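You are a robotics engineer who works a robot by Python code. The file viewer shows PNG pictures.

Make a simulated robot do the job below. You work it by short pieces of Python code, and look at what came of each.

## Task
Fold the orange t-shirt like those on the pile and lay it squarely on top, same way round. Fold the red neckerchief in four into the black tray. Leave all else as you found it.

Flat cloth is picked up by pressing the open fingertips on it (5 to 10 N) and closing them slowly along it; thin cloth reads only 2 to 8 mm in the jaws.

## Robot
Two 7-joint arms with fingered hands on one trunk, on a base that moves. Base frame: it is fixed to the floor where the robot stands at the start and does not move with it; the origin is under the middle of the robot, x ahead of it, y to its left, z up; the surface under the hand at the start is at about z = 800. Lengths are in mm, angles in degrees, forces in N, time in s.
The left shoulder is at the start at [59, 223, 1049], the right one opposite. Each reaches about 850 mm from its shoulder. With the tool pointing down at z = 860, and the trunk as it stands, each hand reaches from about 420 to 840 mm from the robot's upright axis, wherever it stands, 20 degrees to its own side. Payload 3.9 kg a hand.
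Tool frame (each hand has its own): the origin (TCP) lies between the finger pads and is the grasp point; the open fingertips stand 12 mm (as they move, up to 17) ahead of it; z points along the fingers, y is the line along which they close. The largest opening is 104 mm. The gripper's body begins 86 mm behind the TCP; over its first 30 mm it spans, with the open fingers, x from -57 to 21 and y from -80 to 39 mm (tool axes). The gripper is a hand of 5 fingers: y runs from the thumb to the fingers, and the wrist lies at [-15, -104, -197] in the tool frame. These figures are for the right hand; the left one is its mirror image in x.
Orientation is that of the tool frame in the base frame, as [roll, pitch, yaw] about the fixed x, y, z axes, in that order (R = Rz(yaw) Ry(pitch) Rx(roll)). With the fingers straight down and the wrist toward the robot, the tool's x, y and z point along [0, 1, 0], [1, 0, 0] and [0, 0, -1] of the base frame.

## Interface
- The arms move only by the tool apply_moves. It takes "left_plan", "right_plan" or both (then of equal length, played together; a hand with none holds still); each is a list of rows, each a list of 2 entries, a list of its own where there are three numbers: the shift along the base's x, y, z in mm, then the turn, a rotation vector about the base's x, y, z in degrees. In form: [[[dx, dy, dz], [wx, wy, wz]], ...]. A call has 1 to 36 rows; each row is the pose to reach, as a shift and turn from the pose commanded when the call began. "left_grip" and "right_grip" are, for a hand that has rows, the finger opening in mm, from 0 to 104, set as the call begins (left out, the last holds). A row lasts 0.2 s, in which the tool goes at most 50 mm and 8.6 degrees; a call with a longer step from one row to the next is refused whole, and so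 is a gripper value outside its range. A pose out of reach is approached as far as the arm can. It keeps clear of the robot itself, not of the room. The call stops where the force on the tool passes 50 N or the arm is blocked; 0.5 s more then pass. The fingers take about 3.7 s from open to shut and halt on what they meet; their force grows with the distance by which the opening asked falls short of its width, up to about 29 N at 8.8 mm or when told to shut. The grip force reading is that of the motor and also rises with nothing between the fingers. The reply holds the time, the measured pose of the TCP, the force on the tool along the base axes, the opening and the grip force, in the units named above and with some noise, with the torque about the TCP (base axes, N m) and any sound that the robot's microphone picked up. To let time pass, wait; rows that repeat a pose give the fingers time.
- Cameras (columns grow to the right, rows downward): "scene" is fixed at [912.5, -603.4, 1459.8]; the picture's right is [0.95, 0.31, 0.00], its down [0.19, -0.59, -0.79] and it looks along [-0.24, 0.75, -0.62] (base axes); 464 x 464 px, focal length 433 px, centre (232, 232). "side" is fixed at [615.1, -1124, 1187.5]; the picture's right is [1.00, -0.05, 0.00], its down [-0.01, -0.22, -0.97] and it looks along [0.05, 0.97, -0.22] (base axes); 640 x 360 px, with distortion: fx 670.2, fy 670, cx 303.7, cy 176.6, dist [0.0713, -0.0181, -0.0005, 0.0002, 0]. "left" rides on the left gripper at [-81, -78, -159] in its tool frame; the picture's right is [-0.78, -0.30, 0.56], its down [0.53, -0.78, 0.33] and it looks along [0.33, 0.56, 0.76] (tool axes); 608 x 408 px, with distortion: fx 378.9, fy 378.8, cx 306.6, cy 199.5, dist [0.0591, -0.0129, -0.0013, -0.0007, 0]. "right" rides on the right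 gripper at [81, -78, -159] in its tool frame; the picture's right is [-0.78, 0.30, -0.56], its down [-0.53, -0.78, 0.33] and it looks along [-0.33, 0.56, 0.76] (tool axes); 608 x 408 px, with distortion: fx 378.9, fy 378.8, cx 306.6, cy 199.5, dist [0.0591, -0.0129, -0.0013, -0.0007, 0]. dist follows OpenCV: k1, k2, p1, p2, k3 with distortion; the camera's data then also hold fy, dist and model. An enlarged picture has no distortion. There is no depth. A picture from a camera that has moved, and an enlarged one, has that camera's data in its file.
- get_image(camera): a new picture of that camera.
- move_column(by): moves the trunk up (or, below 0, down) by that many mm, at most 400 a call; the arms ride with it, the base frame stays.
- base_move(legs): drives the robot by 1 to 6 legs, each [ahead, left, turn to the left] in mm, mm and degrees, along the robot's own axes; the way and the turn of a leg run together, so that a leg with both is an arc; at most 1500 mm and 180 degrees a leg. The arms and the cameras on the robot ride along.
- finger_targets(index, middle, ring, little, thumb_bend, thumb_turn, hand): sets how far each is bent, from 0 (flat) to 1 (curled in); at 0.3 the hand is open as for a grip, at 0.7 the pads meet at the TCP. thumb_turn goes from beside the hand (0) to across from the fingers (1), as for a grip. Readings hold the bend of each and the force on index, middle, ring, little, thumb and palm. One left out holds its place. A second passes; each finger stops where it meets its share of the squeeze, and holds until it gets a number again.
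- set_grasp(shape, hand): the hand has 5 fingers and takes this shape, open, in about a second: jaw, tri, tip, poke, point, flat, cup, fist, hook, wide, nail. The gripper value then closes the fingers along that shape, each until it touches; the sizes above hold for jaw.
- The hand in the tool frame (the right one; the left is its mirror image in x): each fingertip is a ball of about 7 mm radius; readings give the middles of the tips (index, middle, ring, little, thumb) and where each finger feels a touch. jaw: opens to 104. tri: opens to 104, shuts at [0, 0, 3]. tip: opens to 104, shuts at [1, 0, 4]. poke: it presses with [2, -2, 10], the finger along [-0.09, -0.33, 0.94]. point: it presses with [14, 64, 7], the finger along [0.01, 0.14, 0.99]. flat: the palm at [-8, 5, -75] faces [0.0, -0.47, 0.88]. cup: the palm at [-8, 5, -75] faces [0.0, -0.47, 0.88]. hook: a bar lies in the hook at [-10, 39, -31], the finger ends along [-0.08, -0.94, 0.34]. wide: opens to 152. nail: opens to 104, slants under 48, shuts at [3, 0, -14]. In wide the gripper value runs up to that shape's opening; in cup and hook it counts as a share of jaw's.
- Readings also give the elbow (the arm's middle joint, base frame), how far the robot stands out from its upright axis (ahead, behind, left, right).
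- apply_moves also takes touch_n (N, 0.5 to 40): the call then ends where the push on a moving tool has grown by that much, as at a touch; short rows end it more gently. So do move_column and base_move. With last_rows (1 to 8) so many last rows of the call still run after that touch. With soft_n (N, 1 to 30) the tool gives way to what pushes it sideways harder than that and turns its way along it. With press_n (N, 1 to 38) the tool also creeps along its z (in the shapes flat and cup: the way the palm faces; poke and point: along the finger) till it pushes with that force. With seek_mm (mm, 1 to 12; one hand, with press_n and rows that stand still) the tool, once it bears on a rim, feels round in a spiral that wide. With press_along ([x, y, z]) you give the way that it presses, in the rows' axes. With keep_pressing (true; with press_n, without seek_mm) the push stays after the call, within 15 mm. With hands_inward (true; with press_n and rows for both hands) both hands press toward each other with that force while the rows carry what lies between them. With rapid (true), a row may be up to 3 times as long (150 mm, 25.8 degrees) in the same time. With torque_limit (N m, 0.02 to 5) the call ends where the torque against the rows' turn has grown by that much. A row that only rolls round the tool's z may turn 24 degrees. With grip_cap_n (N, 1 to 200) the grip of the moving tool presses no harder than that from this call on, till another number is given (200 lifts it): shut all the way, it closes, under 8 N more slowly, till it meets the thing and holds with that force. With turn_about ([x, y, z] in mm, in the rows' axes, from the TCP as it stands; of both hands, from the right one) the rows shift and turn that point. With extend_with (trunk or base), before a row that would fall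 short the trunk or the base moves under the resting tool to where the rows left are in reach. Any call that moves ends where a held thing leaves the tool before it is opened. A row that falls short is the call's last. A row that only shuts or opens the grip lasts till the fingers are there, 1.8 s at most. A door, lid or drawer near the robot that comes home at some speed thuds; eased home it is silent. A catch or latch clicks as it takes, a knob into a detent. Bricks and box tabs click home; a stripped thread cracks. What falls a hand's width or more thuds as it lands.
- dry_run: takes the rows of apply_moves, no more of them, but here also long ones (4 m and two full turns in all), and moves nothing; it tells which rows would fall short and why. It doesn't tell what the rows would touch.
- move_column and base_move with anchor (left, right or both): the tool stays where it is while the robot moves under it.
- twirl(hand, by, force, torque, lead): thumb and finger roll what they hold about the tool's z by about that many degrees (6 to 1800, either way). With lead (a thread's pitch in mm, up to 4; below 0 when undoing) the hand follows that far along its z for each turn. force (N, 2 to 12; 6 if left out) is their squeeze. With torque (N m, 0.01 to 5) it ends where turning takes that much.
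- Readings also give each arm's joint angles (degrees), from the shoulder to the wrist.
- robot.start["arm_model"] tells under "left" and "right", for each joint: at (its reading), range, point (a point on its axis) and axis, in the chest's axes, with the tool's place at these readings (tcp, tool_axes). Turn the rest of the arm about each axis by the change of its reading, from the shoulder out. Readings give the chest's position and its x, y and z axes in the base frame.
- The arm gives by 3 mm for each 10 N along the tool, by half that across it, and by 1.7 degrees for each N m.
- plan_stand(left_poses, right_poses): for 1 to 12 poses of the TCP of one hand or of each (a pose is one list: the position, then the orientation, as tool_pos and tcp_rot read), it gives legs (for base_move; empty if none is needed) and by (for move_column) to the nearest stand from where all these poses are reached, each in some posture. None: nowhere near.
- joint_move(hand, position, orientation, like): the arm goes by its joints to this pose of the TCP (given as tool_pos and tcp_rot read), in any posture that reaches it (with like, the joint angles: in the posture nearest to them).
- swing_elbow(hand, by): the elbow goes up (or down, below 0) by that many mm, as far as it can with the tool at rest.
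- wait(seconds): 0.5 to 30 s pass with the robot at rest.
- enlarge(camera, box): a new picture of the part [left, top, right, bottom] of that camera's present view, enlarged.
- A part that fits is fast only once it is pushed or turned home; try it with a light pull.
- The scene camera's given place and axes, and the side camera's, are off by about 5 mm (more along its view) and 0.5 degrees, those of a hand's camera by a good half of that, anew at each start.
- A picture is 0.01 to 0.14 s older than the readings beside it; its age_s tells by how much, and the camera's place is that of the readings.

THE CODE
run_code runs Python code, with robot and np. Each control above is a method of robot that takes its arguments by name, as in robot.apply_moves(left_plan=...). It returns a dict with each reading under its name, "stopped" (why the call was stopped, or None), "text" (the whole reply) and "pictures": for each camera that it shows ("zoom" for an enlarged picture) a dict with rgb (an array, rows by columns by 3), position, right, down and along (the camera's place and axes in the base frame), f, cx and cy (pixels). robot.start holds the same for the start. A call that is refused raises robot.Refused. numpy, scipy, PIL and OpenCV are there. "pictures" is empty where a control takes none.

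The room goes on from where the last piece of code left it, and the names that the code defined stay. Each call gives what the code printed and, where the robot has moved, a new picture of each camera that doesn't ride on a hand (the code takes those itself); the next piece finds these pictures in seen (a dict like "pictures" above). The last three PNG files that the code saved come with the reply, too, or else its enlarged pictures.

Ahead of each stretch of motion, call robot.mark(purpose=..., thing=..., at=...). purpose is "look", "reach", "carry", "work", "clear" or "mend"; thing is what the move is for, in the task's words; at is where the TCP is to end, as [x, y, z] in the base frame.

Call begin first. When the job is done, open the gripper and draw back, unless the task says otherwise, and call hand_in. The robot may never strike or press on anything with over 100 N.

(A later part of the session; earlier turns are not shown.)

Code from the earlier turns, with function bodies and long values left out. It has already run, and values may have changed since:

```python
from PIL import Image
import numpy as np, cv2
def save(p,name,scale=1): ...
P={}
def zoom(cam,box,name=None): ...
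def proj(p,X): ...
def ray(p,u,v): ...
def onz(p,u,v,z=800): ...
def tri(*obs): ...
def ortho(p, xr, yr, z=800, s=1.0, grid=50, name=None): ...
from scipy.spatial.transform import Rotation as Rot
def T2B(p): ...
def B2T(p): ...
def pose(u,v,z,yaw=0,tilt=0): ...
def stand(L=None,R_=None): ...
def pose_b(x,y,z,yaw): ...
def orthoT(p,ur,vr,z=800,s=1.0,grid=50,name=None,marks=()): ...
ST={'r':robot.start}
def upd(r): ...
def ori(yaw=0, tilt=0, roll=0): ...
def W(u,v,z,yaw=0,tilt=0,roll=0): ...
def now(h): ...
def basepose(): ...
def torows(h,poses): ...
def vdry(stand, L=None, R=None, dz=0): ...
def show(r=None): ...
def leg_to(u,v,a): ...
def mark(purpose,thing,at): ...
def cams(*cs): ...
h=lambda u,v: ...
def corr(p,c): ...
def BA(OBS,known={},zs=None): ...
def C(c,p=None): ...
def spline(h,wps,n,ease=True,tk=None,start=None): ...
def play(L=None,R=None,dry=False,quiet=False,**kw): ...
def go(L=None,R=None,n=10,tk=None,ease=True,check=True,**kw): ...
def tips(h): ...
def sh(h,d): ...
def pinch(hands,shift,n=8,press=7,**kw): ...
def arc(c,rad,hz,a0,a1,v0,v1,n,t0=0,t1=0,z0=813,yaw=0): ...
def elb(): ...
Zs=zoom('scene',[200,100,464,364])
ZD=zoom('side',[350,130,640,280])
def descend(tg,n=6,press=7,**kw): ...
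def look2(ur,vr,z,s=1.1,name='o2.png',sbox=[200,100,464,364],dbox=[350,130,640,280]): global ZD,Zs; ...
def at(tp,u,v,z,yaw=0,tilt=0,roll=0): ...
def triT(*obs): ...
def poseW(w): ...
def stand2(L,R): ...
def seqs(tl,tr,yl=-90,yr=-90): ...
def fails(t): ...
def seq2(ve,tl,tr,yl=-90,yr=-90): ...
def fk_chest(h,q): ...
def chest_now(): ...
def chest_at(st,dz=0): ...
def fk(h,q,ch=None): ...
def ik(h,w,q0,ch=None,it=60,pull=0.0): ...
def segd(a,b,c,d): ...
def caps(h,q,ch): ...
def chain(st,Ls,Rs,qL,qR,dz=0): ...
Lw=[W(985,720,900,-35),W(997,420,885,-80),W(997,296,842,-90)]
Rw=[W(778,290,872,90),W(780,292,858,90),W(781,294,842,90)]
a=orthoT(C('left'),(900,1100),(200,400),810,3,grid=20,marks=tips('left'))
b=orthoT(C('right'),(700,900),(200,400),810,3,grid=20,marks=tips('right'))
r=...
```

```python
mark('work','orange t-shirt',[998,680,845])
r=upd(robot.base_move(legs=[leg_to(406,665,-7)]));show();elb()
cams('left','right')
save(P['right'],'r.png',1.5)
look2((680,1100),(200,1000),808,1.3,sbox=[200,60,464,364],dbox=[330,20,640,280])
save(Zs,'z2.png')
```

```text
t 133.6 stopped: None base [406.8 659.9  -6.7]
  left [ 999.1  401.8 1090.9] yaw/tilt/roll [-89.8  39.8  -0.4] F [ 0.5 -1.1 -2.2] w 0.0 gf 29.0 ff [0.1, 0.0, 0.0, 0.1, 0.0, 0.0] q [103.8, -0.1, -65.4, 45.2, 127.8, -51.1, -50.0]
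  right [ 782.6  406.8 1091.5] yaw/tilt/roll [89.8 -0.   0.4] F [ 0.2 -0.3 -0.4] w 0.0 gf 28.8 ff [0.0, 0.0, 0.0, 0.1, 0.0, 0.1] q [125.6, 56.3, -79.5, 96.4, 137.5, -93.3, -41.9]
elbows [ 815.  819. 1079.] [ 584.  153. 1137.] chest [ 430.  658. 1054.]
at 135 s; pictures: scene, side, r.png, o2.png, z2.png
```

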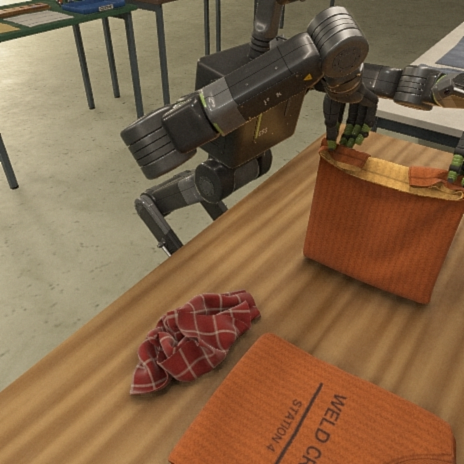

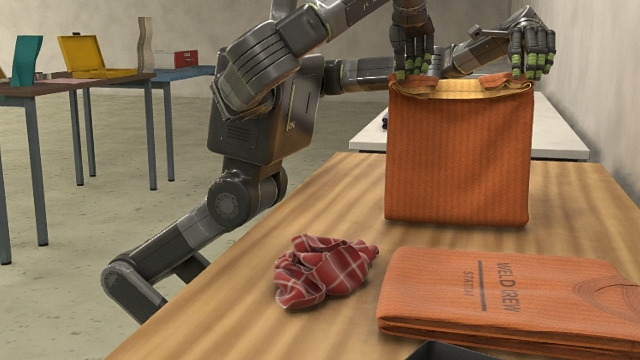

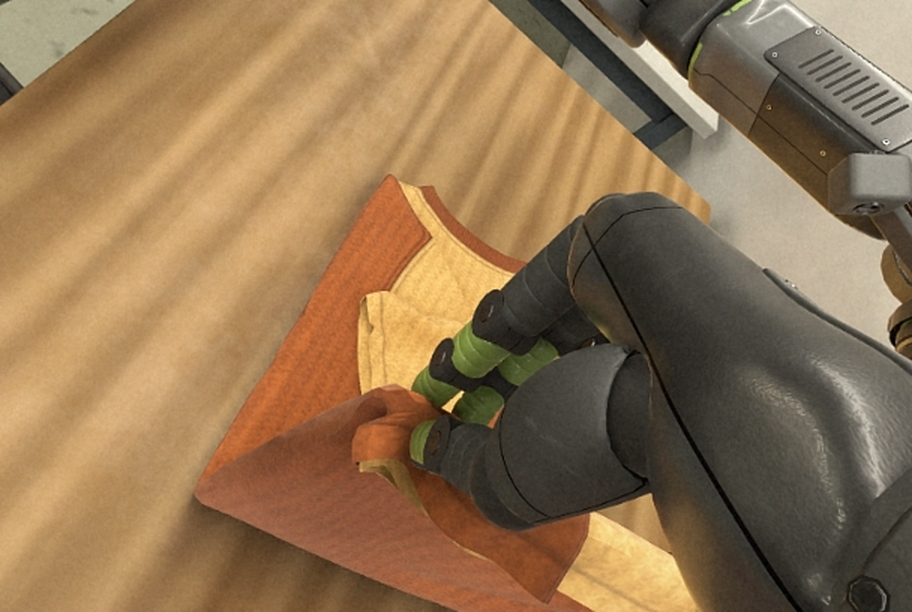

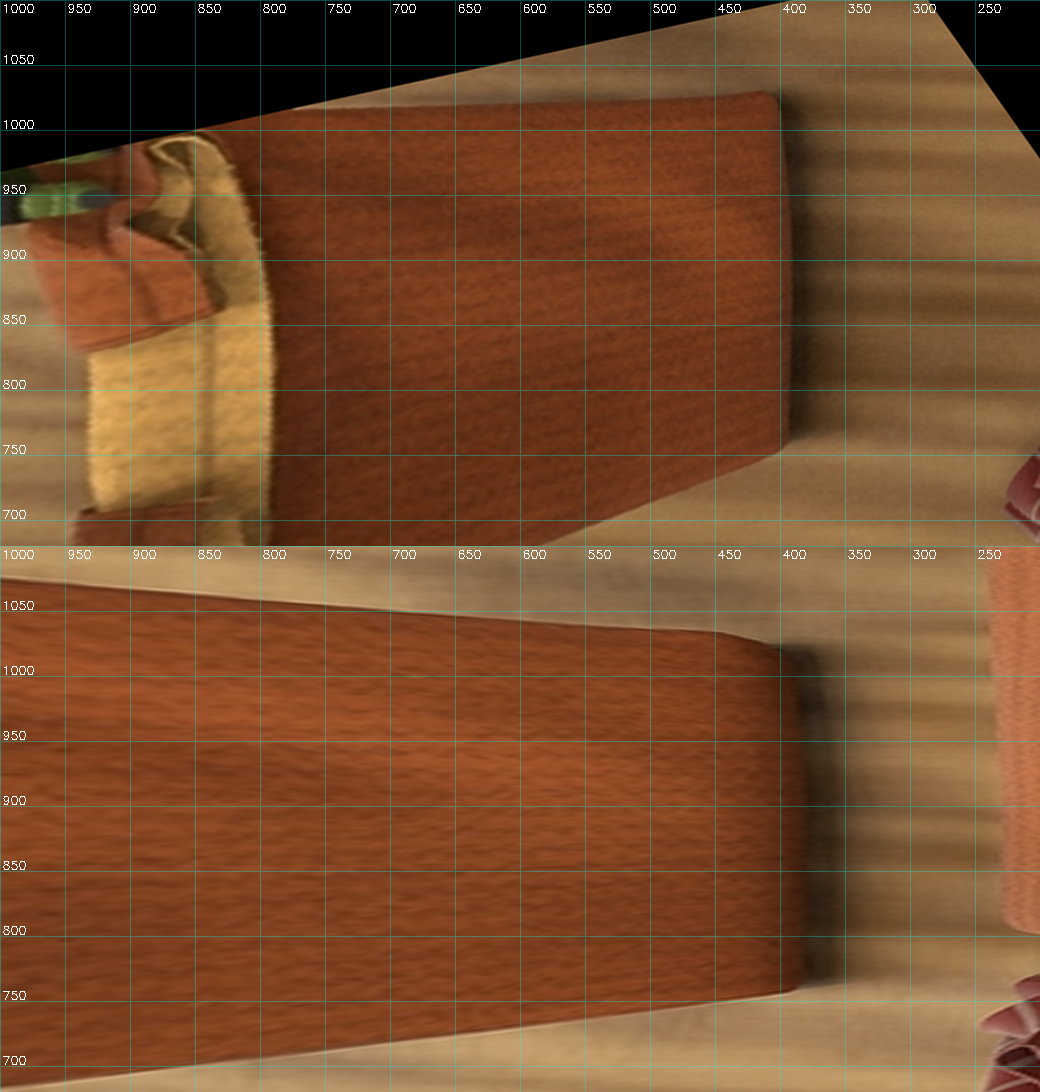

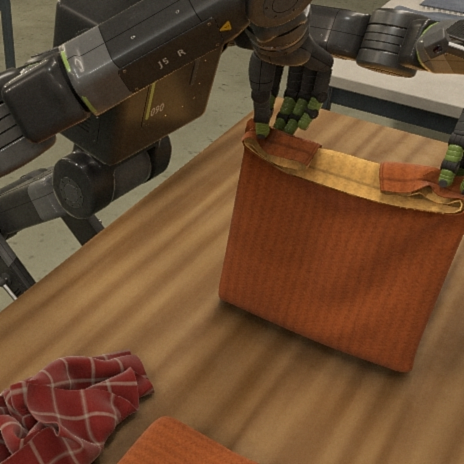

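```python
pc=C('right')
print('shoulder',B2T(onz(pc,389/1.5,175/1.5,808)).round(),'peak',B2T(onz(pc,433/1.5,186/1.5,803)).round(),'edge',B2T(onz(pc,240/1.5,415/1.5,808)).round())
Lw=[W(998,440,1074,-90,40),W(997,550,966,-90,42),W(996,640,882,-90,44),W(996,668,856,-90,45)]
Rw=[W(782,443,1074,90,-8),W(781,553,966,90,-30),W(780,643,882,90,-47),W(780,671,856,90,-50)]
print(play(spline('left',Lw+[W(996,690,848,-90,45),W(996,760,860,-90,10)],20),spline('right',Rw+[W(780,693,848,90,-50),W(780,770,860,90,-10)],20),dry=True))
```

```text
shoulder [771. 734. 808.] peak [819. 763. 803.] edge [761. 452. 808.]
every row is in reach
at 135 s; pictures: scene, side
```

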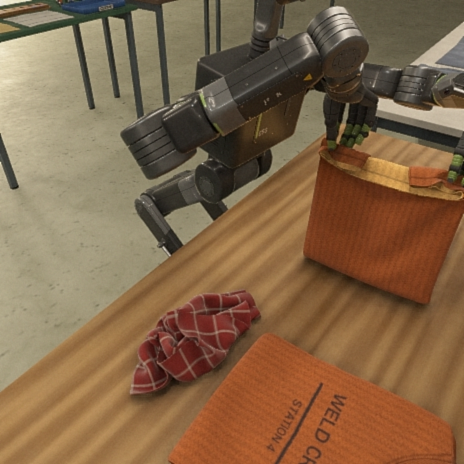

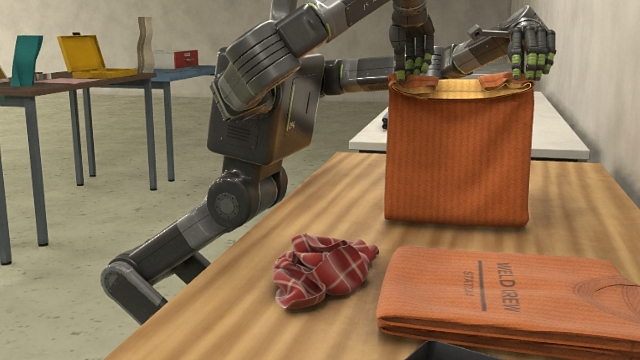

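```python
Lw=[W(999,442,1076,-90,40),W(1000,552,968,-90,40),W(1001,655,872,-90,40)]
Rw=[W(783,445,1076,90,-8),W(784,555,968,90,-30),W(785,658,872,90,-48)]
r=go(Lw,Rw,n=18,tk=[0.14,0.58,1]);elb()
cams('left','right')
save(P['left'],'l.png',1.5);save(P['right'],'r.png',1.5)
look2((680,1100),(300,900),815,1.5,sbox=[230,100,464,334],dbox=[350,100,600,250])
```

```text
t 139.3 stopped: None base [406.8 659.9  -6.7]
  left [1001.3  655.2  871.9] yaw/tilt/roll [-89.9  40.3  -0.1] F [ 0.3 -1.2 -2.6] w 0.0 gf 28.7 ff [0.1, 0.0, 0.0, 0.0, 0.0, 0.0] q [72.4, 36.4, -58.4, 73.7, 134.6, -56.5, -72.9]
  right [785.1 659.1 871.7] yaw/tilt/roll [ 90.1 -48.   -0.4] F [-0.1 -0.7  0.1] w 0.0 gf 28.6 ff [0.0, 0.1, 0.0, 0.0, 0.0, 0.0] q [118.3, -4.5, -101.8, 91.8, 107.1, -87.7, -4.8]
elbows [ 761. 1026.  930.] [ 753.  441. 1146.] chest [ 430.  661. 1053.]
at 139 s; pictures: scene, side, l.png, r.png, o2.png
```

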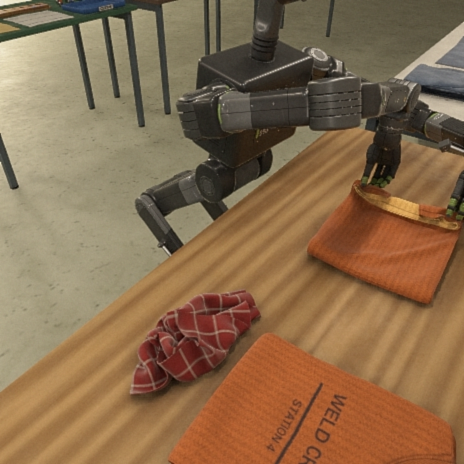

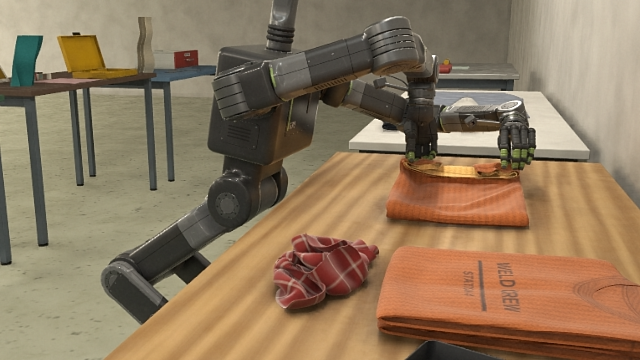

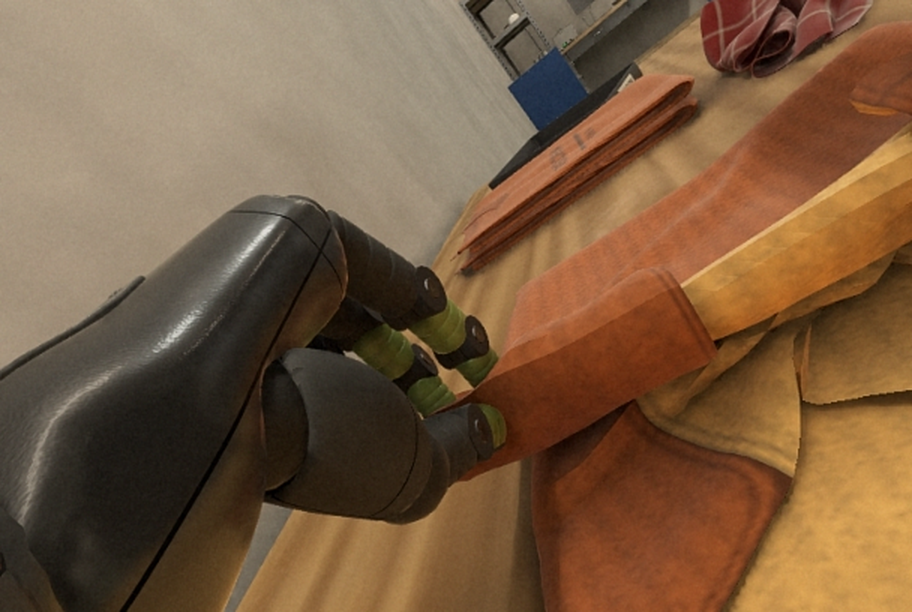

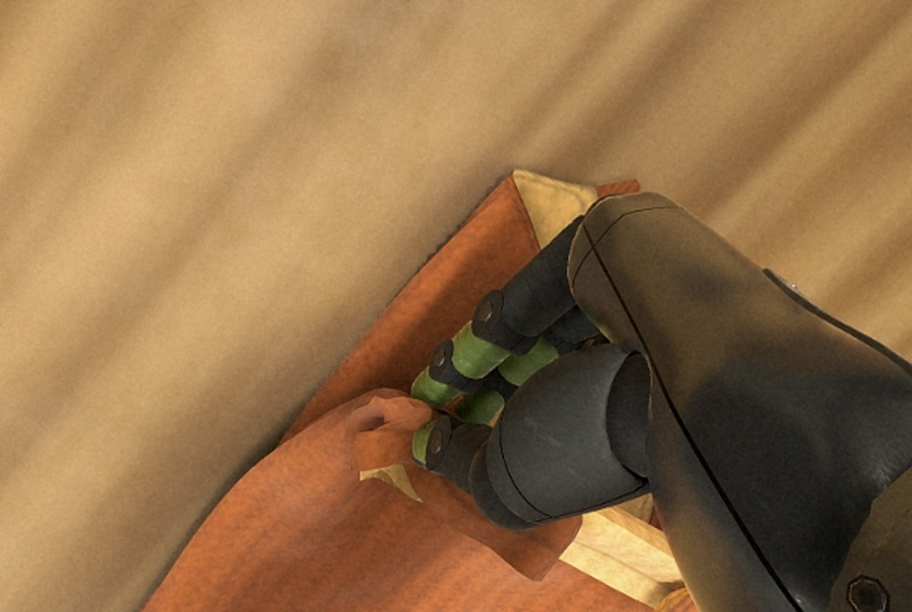

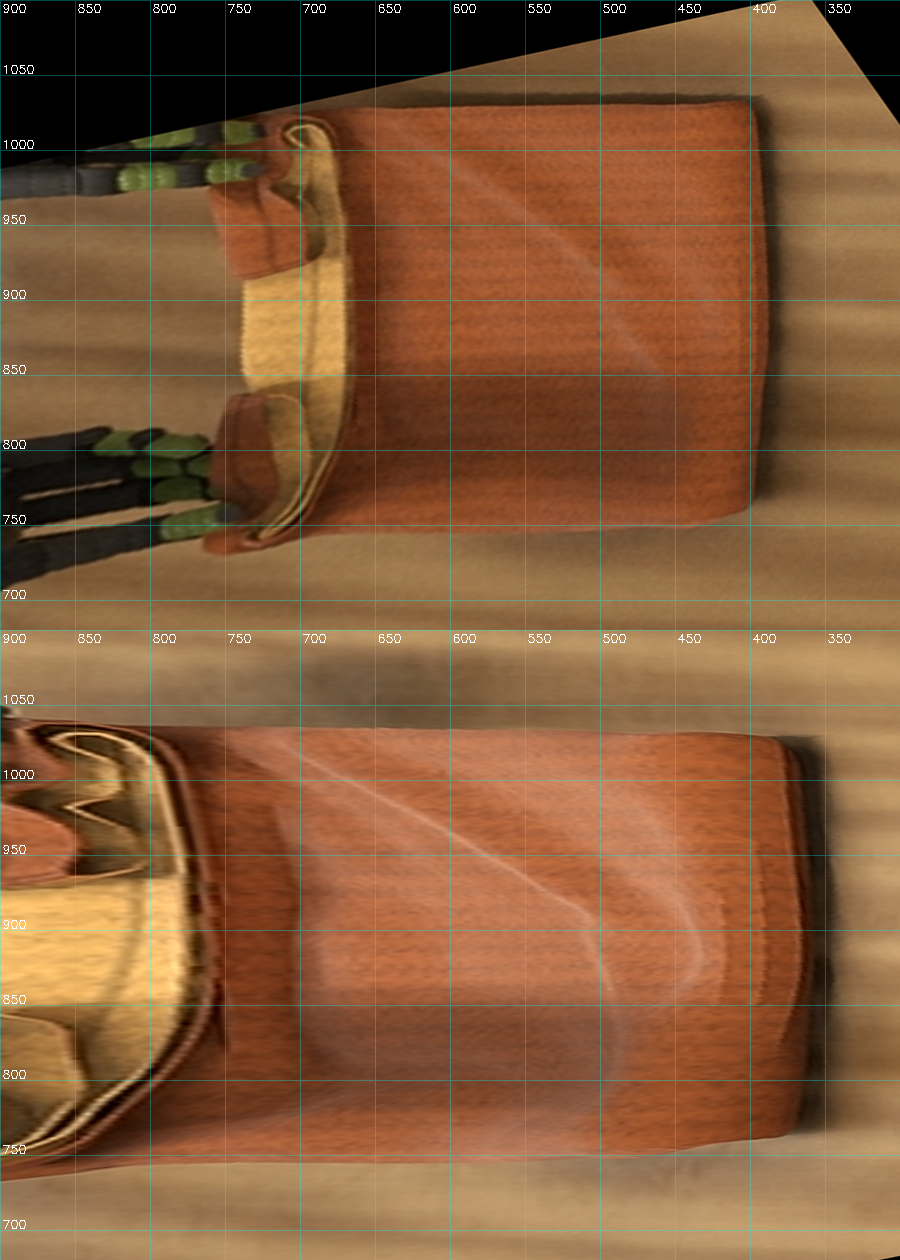

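```python
r=go([W(1002,690,846,-90,34)],[W(786,692,846,90,-48)],n=5);elb()
look2((680,1100),(300,900),815,1.5,sbox=[230,100,464,334],dbox=[350,100,600,250])
mark('clear','orange t-shirt',[1002,765,875])
r=go([W(1002,697,850,-90,32),W(1002,730,862,-90,22),W(1002,765,880,-90,5)],[W(786,699,850,90,-46),W(786,732,862,90,-36),W(786,765,880,90,-20)],n=13,tk=[0.42,0.72,1],left_grip=36,right_grip=36);elb()
cams('left','right')
save(P['left'],'l.png',1.5);zoom('scene',[290,150,464,324],'z1.png');
```

```text
t 140.7 stopped: None base [406.8 659.9  -6.7]
  left [1001.6  690.5  845.9] yaw/tilt/roll [-90.2  34.    0.1] F [ 0. -1. -2.] w 0.0 gf 29.3 ff [0.0, 0.1, 0.0, 0.1, 0.0, 0.1] q [73.1, 39.6, -60.7, 73.5, 131.9, -59.5, -72.6]
  right [786.  691.3 846.1] yaw/tilt/roll [ 90.1 -48.4   0.5] F [-0.1 -0.6  0.9] w 0.0 gf 29.2 ff [0.0, 0.0, 0.0, 0.0, 0.0, 0.0] q [108.8, -9.5, -97.0, 85.4, 99.0, -93.7, -3.0]
elbows [ 755. 1042.  937.] [ 762.  469. 1094.] chest [ 430.  662. 1053.]
t 143.8 stopped: None base [406.8 659.9  -6.7]
  left [1002.   764.6  880.1] yaw/tilt/roll [-89.7   5.    0.1] F [ 0.   0.  -0.2] w 37.2 gf 0.1 ff [0.1, 0.0, 0.0, 0.0, 0.0, 0.0] q [91.6, 42.9, -71.8, 76.3, 113.7, -74.0, -52.9]
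  right [785.9 765.4 880.3] yaw/tilt/roll [ 90.2 -19.7   0.3] F [-0.4 -0.2 -0.2] w 36.0 gf 0.0 ff [0.1, 0.0, 0.0, 0.0, 0.1, 0.0] q [105.0, -3.0, -85.3, 91.0, 96.1, -77.0, -2.6]
elbows [ 767. 1054. 1017.] [ 766.  432. 1078.] chest [ 430.  662. 1054.]
at 144 s; pictures: scene, side, o2.png, l.png, z1.png
```

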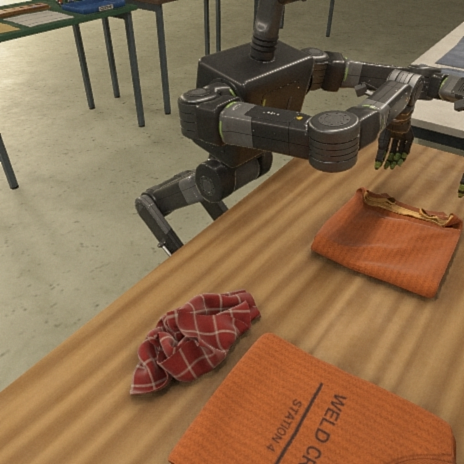

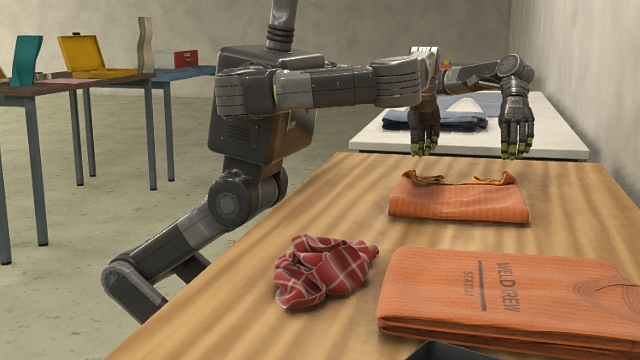

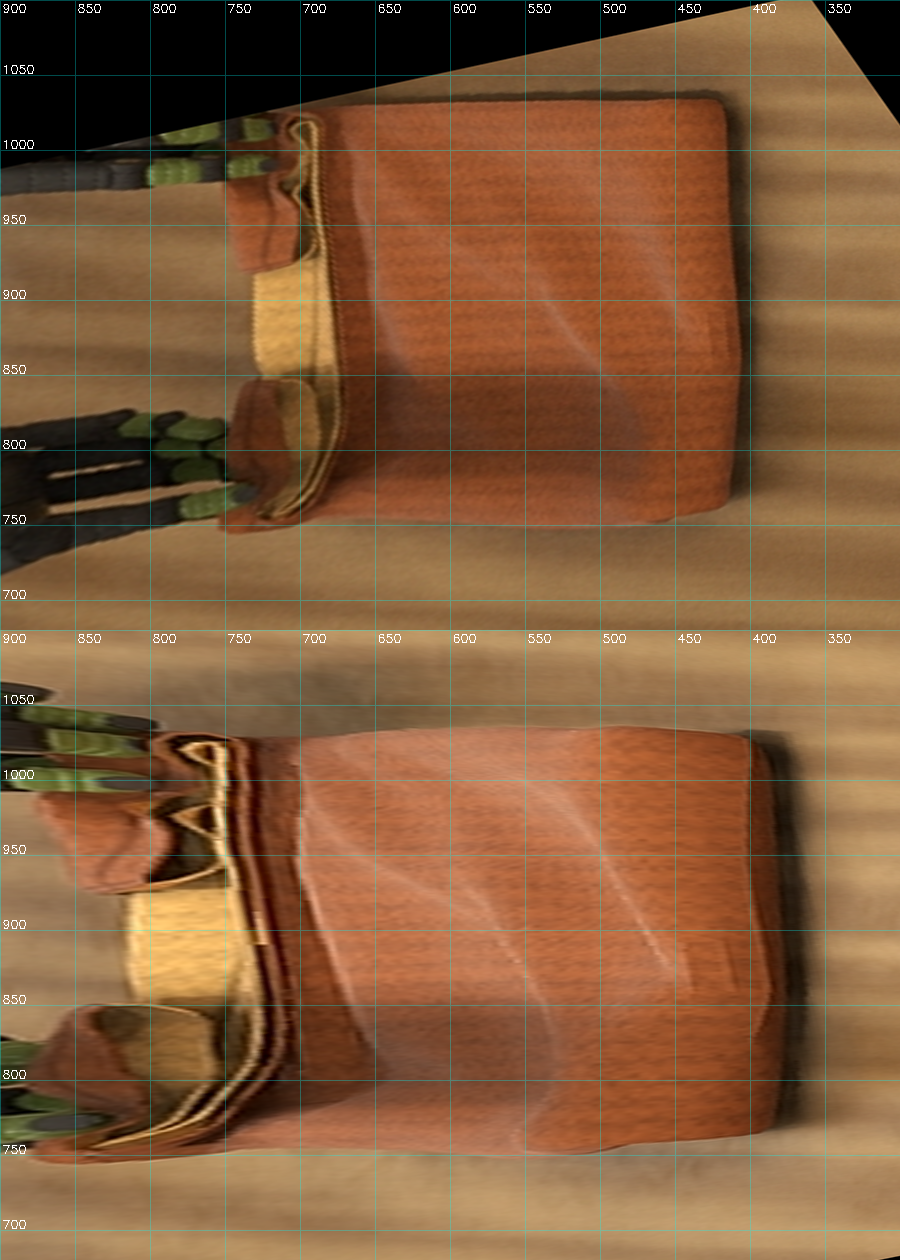

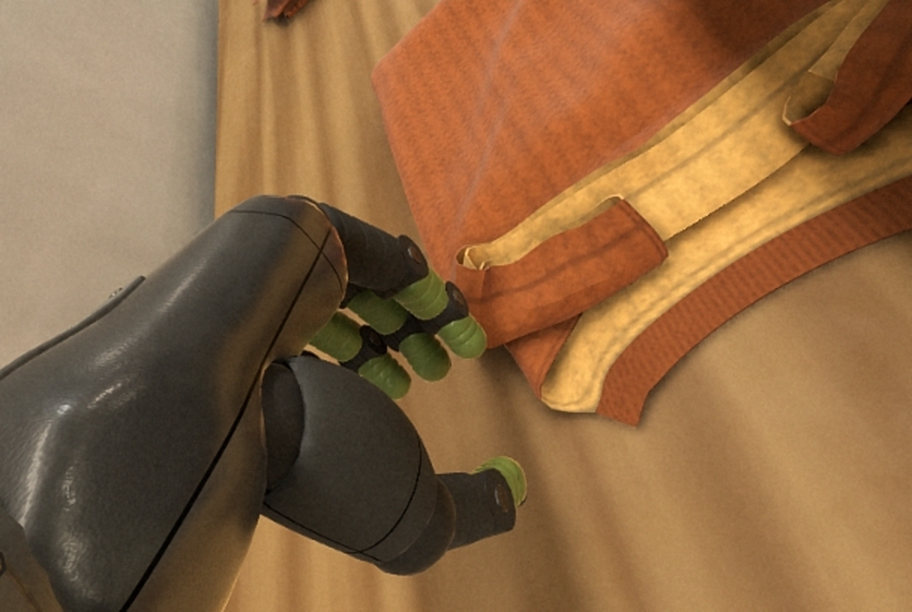

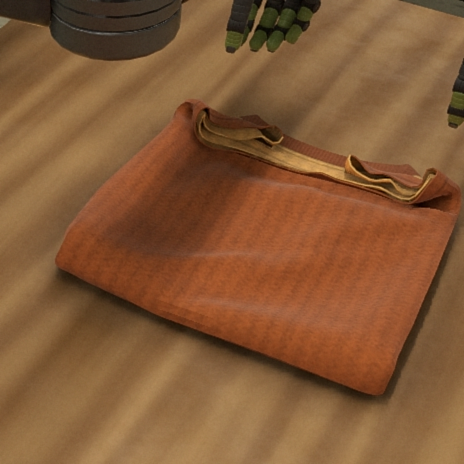

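```python
save(P['right'],'r.png',2);
Zq=zoom('scene',[350,165,464,279],'z1.png');Zw=zoom('side',[385,155,535,235],'z2.png')
```

```text
at 144 s; pictures: r.png, z1.png, z2.png
```

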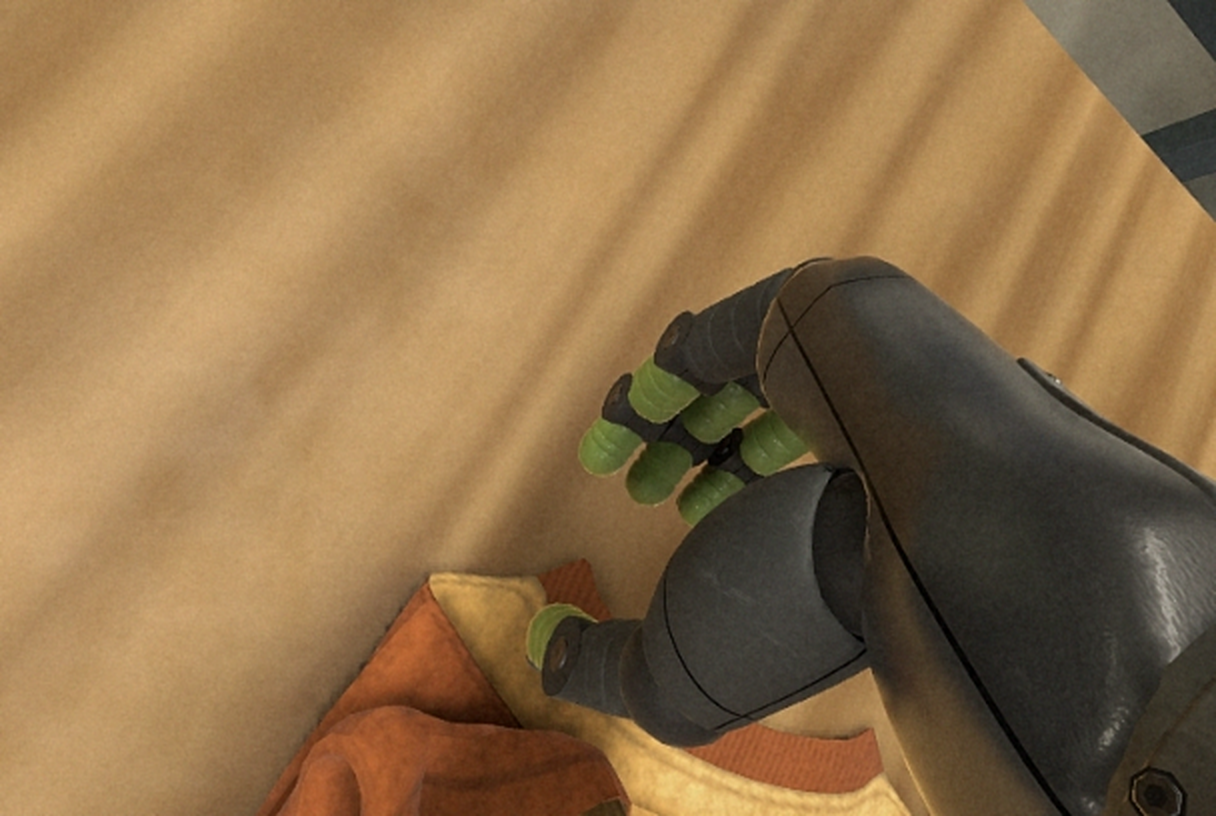

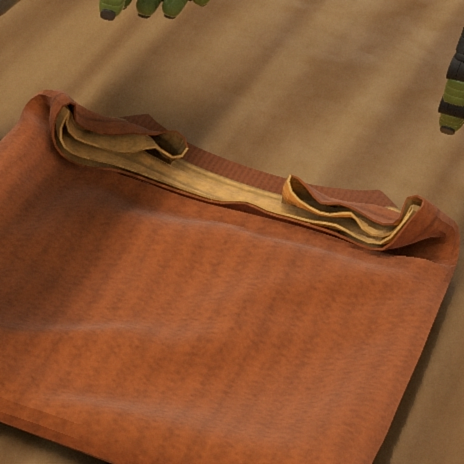

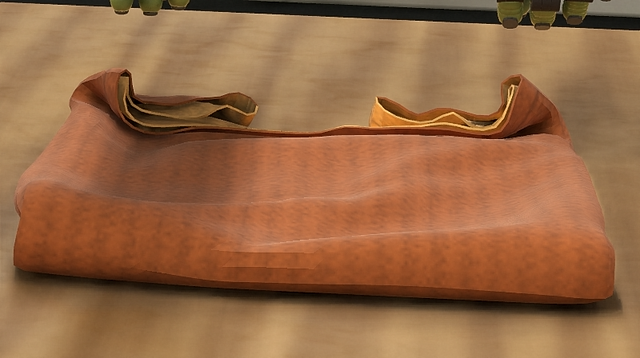

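```python
print('far corner top',triT(('scene',Zq,415,197),('side',Zw,519,75),('left',P['left'],460/1.5,255/1.5)))
print('far flap tip',triT(('scene',Zq,292,176),('side',Zw,378,96),('left',P['left'],620/1.5,197/1.5)))
print('near corner top',triT(('scene',Zq,72,105),('side',Zw,127,70)))
print('near flap tip',triT(('scene',Zq,187,150),('side',Zw,258,108),('left',P['left'],783/1.5,110/1.5)))
print('hem mid',triT(('scene',Zq,240,205),('side',Zw,325,130)))
print('peaks',B2T(onz(C('left'),640/1.5,425/1.5,803)).round(),B2T(onz(C('right'),585/2,560/2,803)).round(),'shoulders',B2T(onz(C('left'),541/1.5,400/1.5,806)).round(),B2T(onz(C('right'),430/2,575/2,806)).round())
for v in (620,640):
    for u,px in ((790,(150,140)),(900,(330,139)),(990,(490,138))):
        o,d=ray(C('side',Zw),*px);o=B2T(o);d=B2T(d);print(v,(o+d*(v-o[1])/d[1]).round())
```

```text
far corner top (array([998., 679., 856.]), [1.4, 1.0, 0.4])
far flap tip (array([927., 689., 838.]), [1.0, 0.9, 0.1])
near corner top (array([793., 670., 850.]), [1.0, 1.0])
near flap tip (array([863., 692., 829.]), [1.9, 1.5, 1.8])
hem mid (array([903., 669., 821.]), [4.4, 4.4])
peaks [970. 767. 803.] [818. 765. 803.] shoulders [1005.  737.  806.] [771. 736. 806.]
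620 [809. 620. 823.]
620 [903. 620. 829.]
620 [983. 620. 834.]
640 [808. 640. 818.]
640 [902. 640. 824.]
640 [984. 640. 829.]
at 144 s; pictures: none, as the robot has not moved
```

```python
ml=np.array([10.8,38,4]);tr=np.array([0,-38,2.5])
Lw=[at(ml,990,675,890,-90,0),at(ml,990,644,870,-90,0),at(ml,990,648,839,-90,0),at(ml,992,700,835,-90,0),at(ml,992,752,830,-90,0),at(ml,992,778,862,-90,0)]
Rw=[at(tr,802,680,888,90,0),at(tr,802,640,866,90,0),at(tr,802,644,833,90,0),at(tr,800,700,831,90,0),at(tr,800,752,828,90,0),at(tr,800,778,862,90,0)]
mark('mend','orange t-shirt',Lw[-1][0])
r=go(Lw,Rw,n=26,tk=[0.17,0.3,0.42,0.65,0.87,1],left_grip=60,right_grip=60);elb()
cams('left','right')
save(P['left'],'l.png',1.5);Zq=zoom('scene',[300,150,464,314],'z1.png');Zw=zoom('side',[385,155,535,235],'z2.png')
```

```text
t 149.4 stopped: None base [406.8 659.9  -6.7]
  left [981.3 816.6 865.7] yaw/tilt/roll [-90.1  -0.1   0.1] F [-0.  -0.2  0. ] w 58.6 gf 0.0 ff [0.0, 0.1, 0.0, 0.0, 0.0, 0.1] q [91.4, 49.7, -73.5, 81.8, 112.3, -76.4, -53.8]
  right [799.8 816.3 864.5] yaw/tilt/roll [89.9 -0.1  0. ] F [ 0.  -0.1  0.2] w 59.5 gf 0.0 ff [0.0, 0.1, 0.1, 0.1, 0.1, 0.0] q [94.3, 0.1, -81.4, 92.7, 88.1, -62.0, -5.6]
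elbows [ 745. 1086. 1020.] [ 765.  414. 1019.] chest [ 430.  662. 1054.]
at 149 s; pictures: scene, side, l.png, z1.png, z2.png
```

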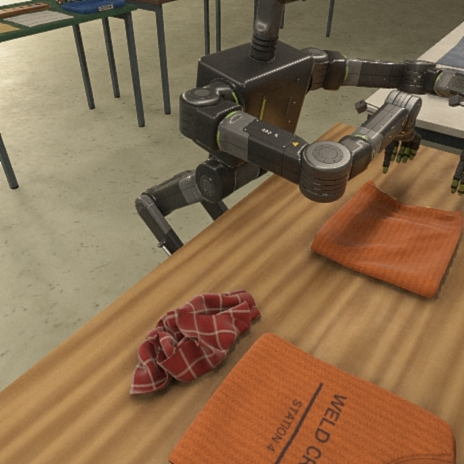

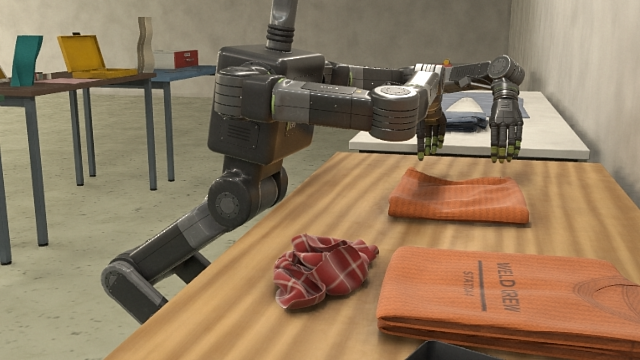

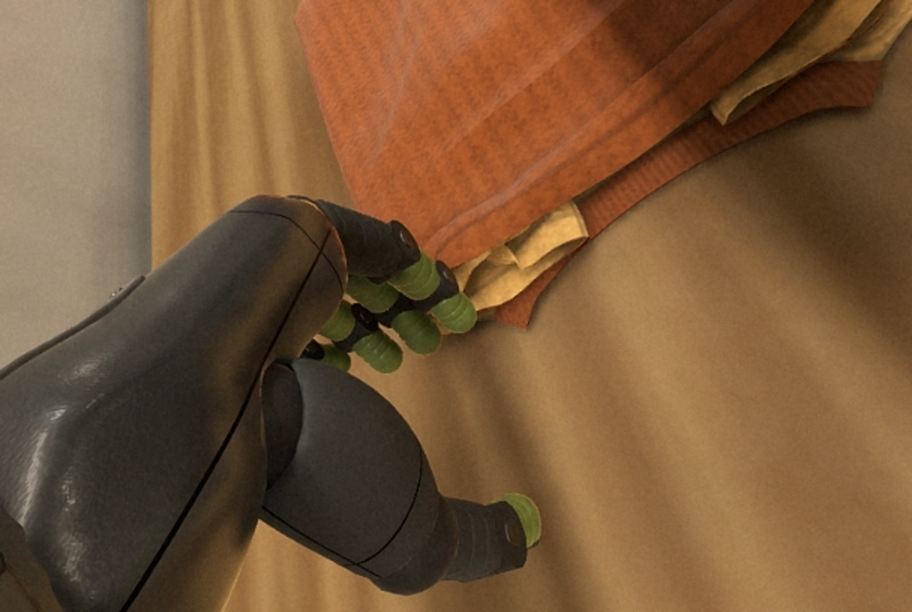

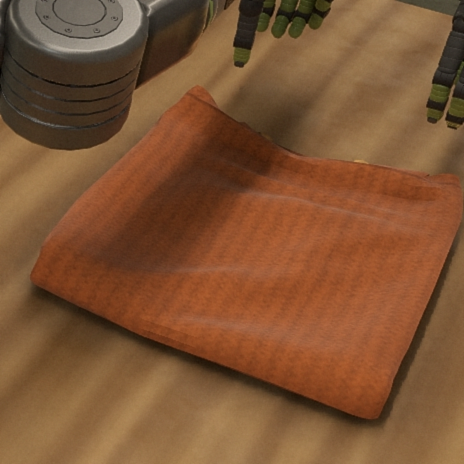

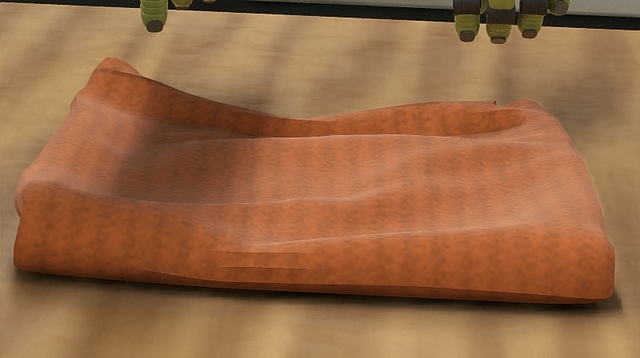

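```python
print('near corner',triT(('scene',Zq,197,87),('side',Zw,110,59)))
print('nose near',triT(('scene',Zq,32,280),('side',Zw,16,262)),'nose far',triT(('scene',Zq,374,414),('side',Zw,612,292)))
look2((680,1100),(300,900),815,1.5,sbox=[290,150,464,324],dbox=[370,140,560,245])
save(P['right'],'r.png',1.5)
orthoT(C('left'),(700,1060),(550,850),815,2.5,grid=20,name='o1.png');
```

```text
near corner (array([777., 730., 843.]), [0.2, 0.2])
nose near (array([762., 426., 806.]), [0.2, 0.2]) nose far (array([1032.,  432.,  809.]), [0.7, 0.7])
at 149 s; pictures: o2.png, r.png, o1.png
```

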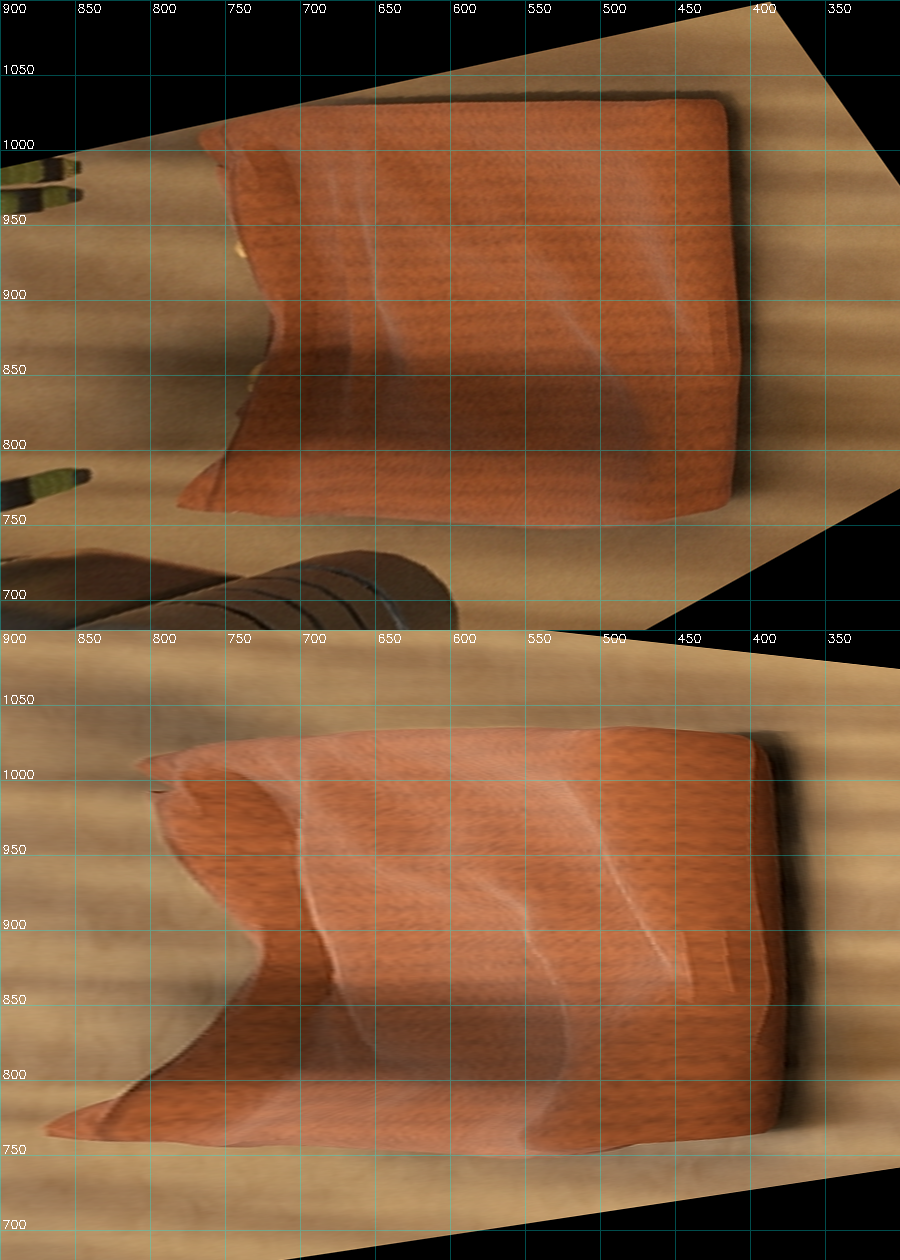

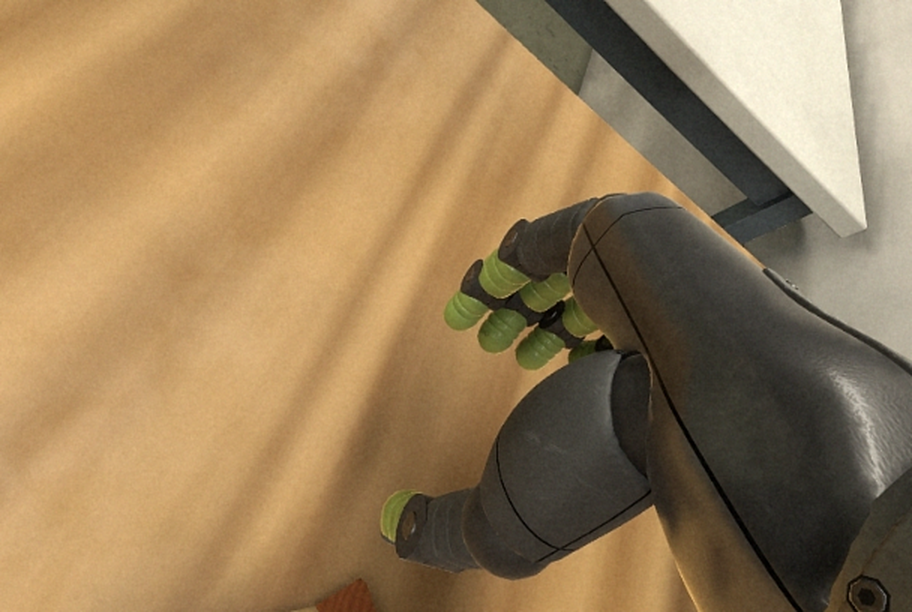

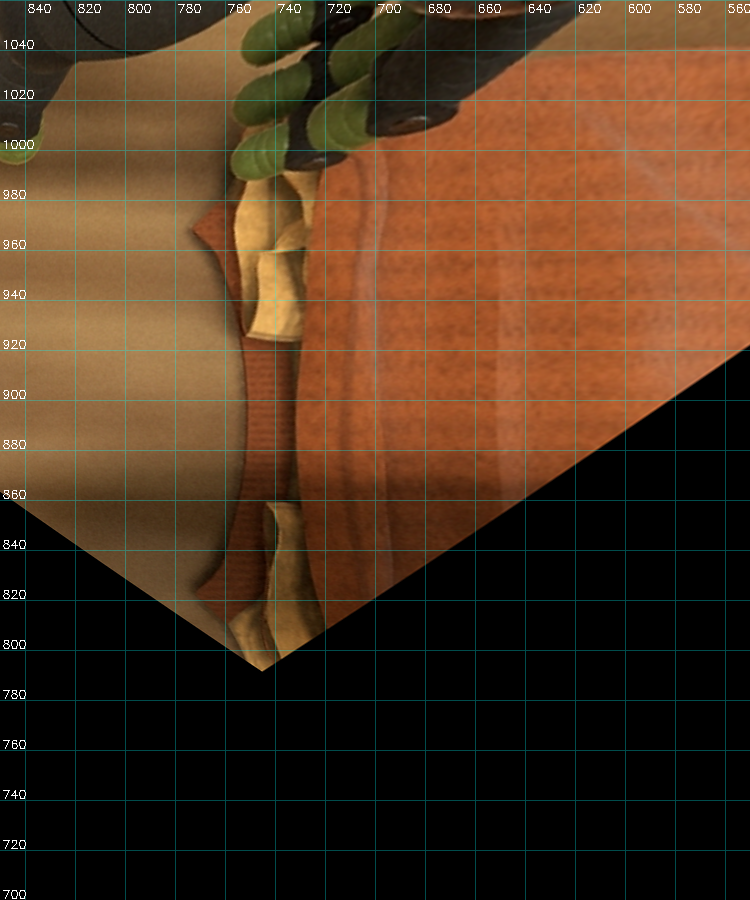

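```python
qL=ST['r']['left_joint angles'];qR=ST['r']['right_joint angles']
stC=(425,728,-40)
def rel(w,st_from,st_to):
    Q=Rot.from_euler('z',st_to[2]-st_from[2],degrees=True)
    return (Q.apply(w[0]-[st_from[0],st_from[1],0])+[st_to[0],st_to[1],0],Q*w[1])
a,b=chain(stC,[W(1005,440,900,-93),W(1005,440,900,-93),W(1005,440,900,-93),W(1005,438,820,-93,-7),W(1005,460,1000,-93,0)],[W(785,440,900,20),W(785,440,900,-30),W(785,440,900,-78),W(785,438,820,-78,-7),W(785,460,1000,-78,0)],qL,qR)
stD=(450,8,0)
l0=rel(W(1005,460,1200,-93,0),stC,stD);r0=rel(W(785,460,1200,-78,0),stC,stD);print(l0[0],r0[0])
a,b=chain(stD,[l0,W(1100,110,1200,-20,10),W(1180,118,1180,-3,25),W(1130,118,1130,-3,25),W(1000,118,1000,-3,25),W(845,118,868,-3,25)],[r0,W(1020,-95,1200,-5,10),W(1180,-102,1180,12,25),W(1130,-102,1130,12,25),W(1000,-102,1000,12,25),W(845,-102,868,12,25)],a,b,dz=200)
print(stand2([W(1005,438,820,-93,-7),W(1005,460,1000,-93,0)],[W(785,438,820,-78,-7),W(785,460,1000,-78,0)]))
```

```text
L [ 99  38 -79  76  97 -64 -17] 0 [ 940.  830. 1048.] R [ 98  31 -79 111  79 -65  22] 0 [ 450.  215. 1045.] gap 119
L [ 99  38 -79  76  97 -64 -17] 0 [ 940.  830. 1048.] R [103  21 -84 117  59 -91  84] 0 [ 501.  242. 1071.] gap 128
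L [ 99  38 -79  76  97 -64 -17] 0 [ 940.  830. 1048.] R [ 110    6  -91  103   72 -113  129] 0 [ 564.  299. 1106.] gap 37
L [ 94  34 -84  71  94 -63 -18] 0 [ 936.  807. 1023.] R [ 101    9  -95  102   67 -104  129] 0 [ 556.  285. 1056.] gap 31
L [108  38 -76  73 102 -75 -16] 0 [ 938.  834. 1093.] R [ 124    4  -88   97   85 -114  125] 0 [ 555.  326. 1184.] gap 37
[1066.5728564   175.51690286 1200.        ] [ 898.04307892   34.10362873 1200.        ]
L [108  38 -76  73 102 -75 -16] 0 [ 774.  419. 1293.] R [ 124    4  -88   97   85 -114  125] 0 [ 808. -216. 1384.] gap 37
L [112  34 -86  86  73 -62  38] 0 [ 785.  397. 1313.] R [120  34 -92 106  63 -84  79] 0 [ 775. -380. 1348.] gap 47
L [108  28 -91  81  44 -57  64] 0 [ 803.  369. 1292.] R [110  31 -94  80  52 -47  55] 0 [ 795. -368. 1298.] gap 52
L [104  34 -94  96  35 -62  75] 0 [ 791.  398. 1270.] R [106  37 -95  95  40 -50  68] 0 [ 780. -398. 1275.] gap 52
L [  90   41 -101  121   10  -75   95] 0 [ 763.  432. 1199.] R [  89   46 -100  121   10  -63   89] 0 [ 745. -438. 1200.] gap 52
L [  67   39 -117  129  -22  -93  109] 0 [ 727.  424. 1098.] R [  64   46 -113  130  -27  -78  102] 0 [ 699. -439. 1102.] gap 52
(array([473., 577., -37.]), 200.0)
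at 149 s; pictures: scene, side
```

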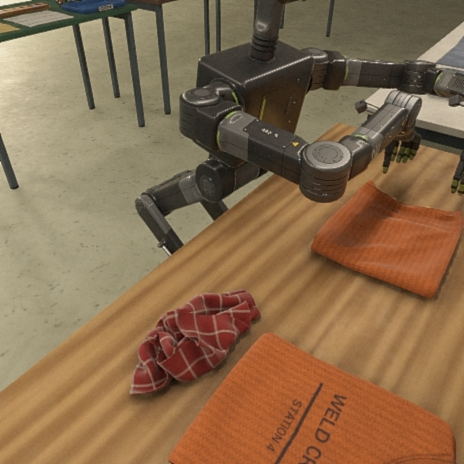

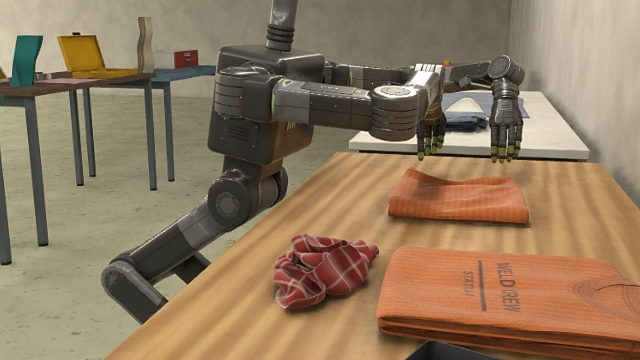

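```python
mark('reach','orange t-shirt',[1005,438,822])
r=upd(robot.move_column(by=200));show();elb()
print(r['chest axes'],r['trunk travel left (down, up)'],r['stands out'])
print(stand2([W(1005,438,820,-93,-7),W(1005,460,1000,-93,-15)],[W(785,438,820,-78,-7),W(785,460,1000,-78,-15)]))
```

```text
t 152.4 stopped: None base [406.8 659.9  -6.7]
  left [ 981.5  816.2 1065.1] yaw/tilt/roll [-90.2  -0.2   0. ] F [-0.4 -0.2  0.2] w 58.6 gf 0.1 ff [0.0, 0.0, 0.0, 0.1, 0.0, 0.0] q [67.3, 33.7, -41.6, 66.1, 89.3, -93.8, -58.3]
  right [ 800.1  816.2 1063.9] yaw/tilt/roll [89.9  0.1 -0.2] F [-0.1 -0.1 -0.1] w 59.5 gf 0.0 ff [0.1, 0.0, 0.0, 0.0, 0.0, 0.0] q [71.4, -4.1, -66.4, 82.9, 77.8, -75.3, -17.5]
elbows [ 727. 1020. 1164.] [ 705.  444. 1162.] chest [ 382.  668. 1258.]
[[0.9142, -0.4052, -0.0042], [0.4052, 0.9142, -0.0018], [0.0045, 0.0, 1.0]] [-372.0, 19.0] [620.0, 320.0, 470.0, 280.0]
(array([455., 428., -22.]), -100.0)
at 152 s; pictures: scene, side
```

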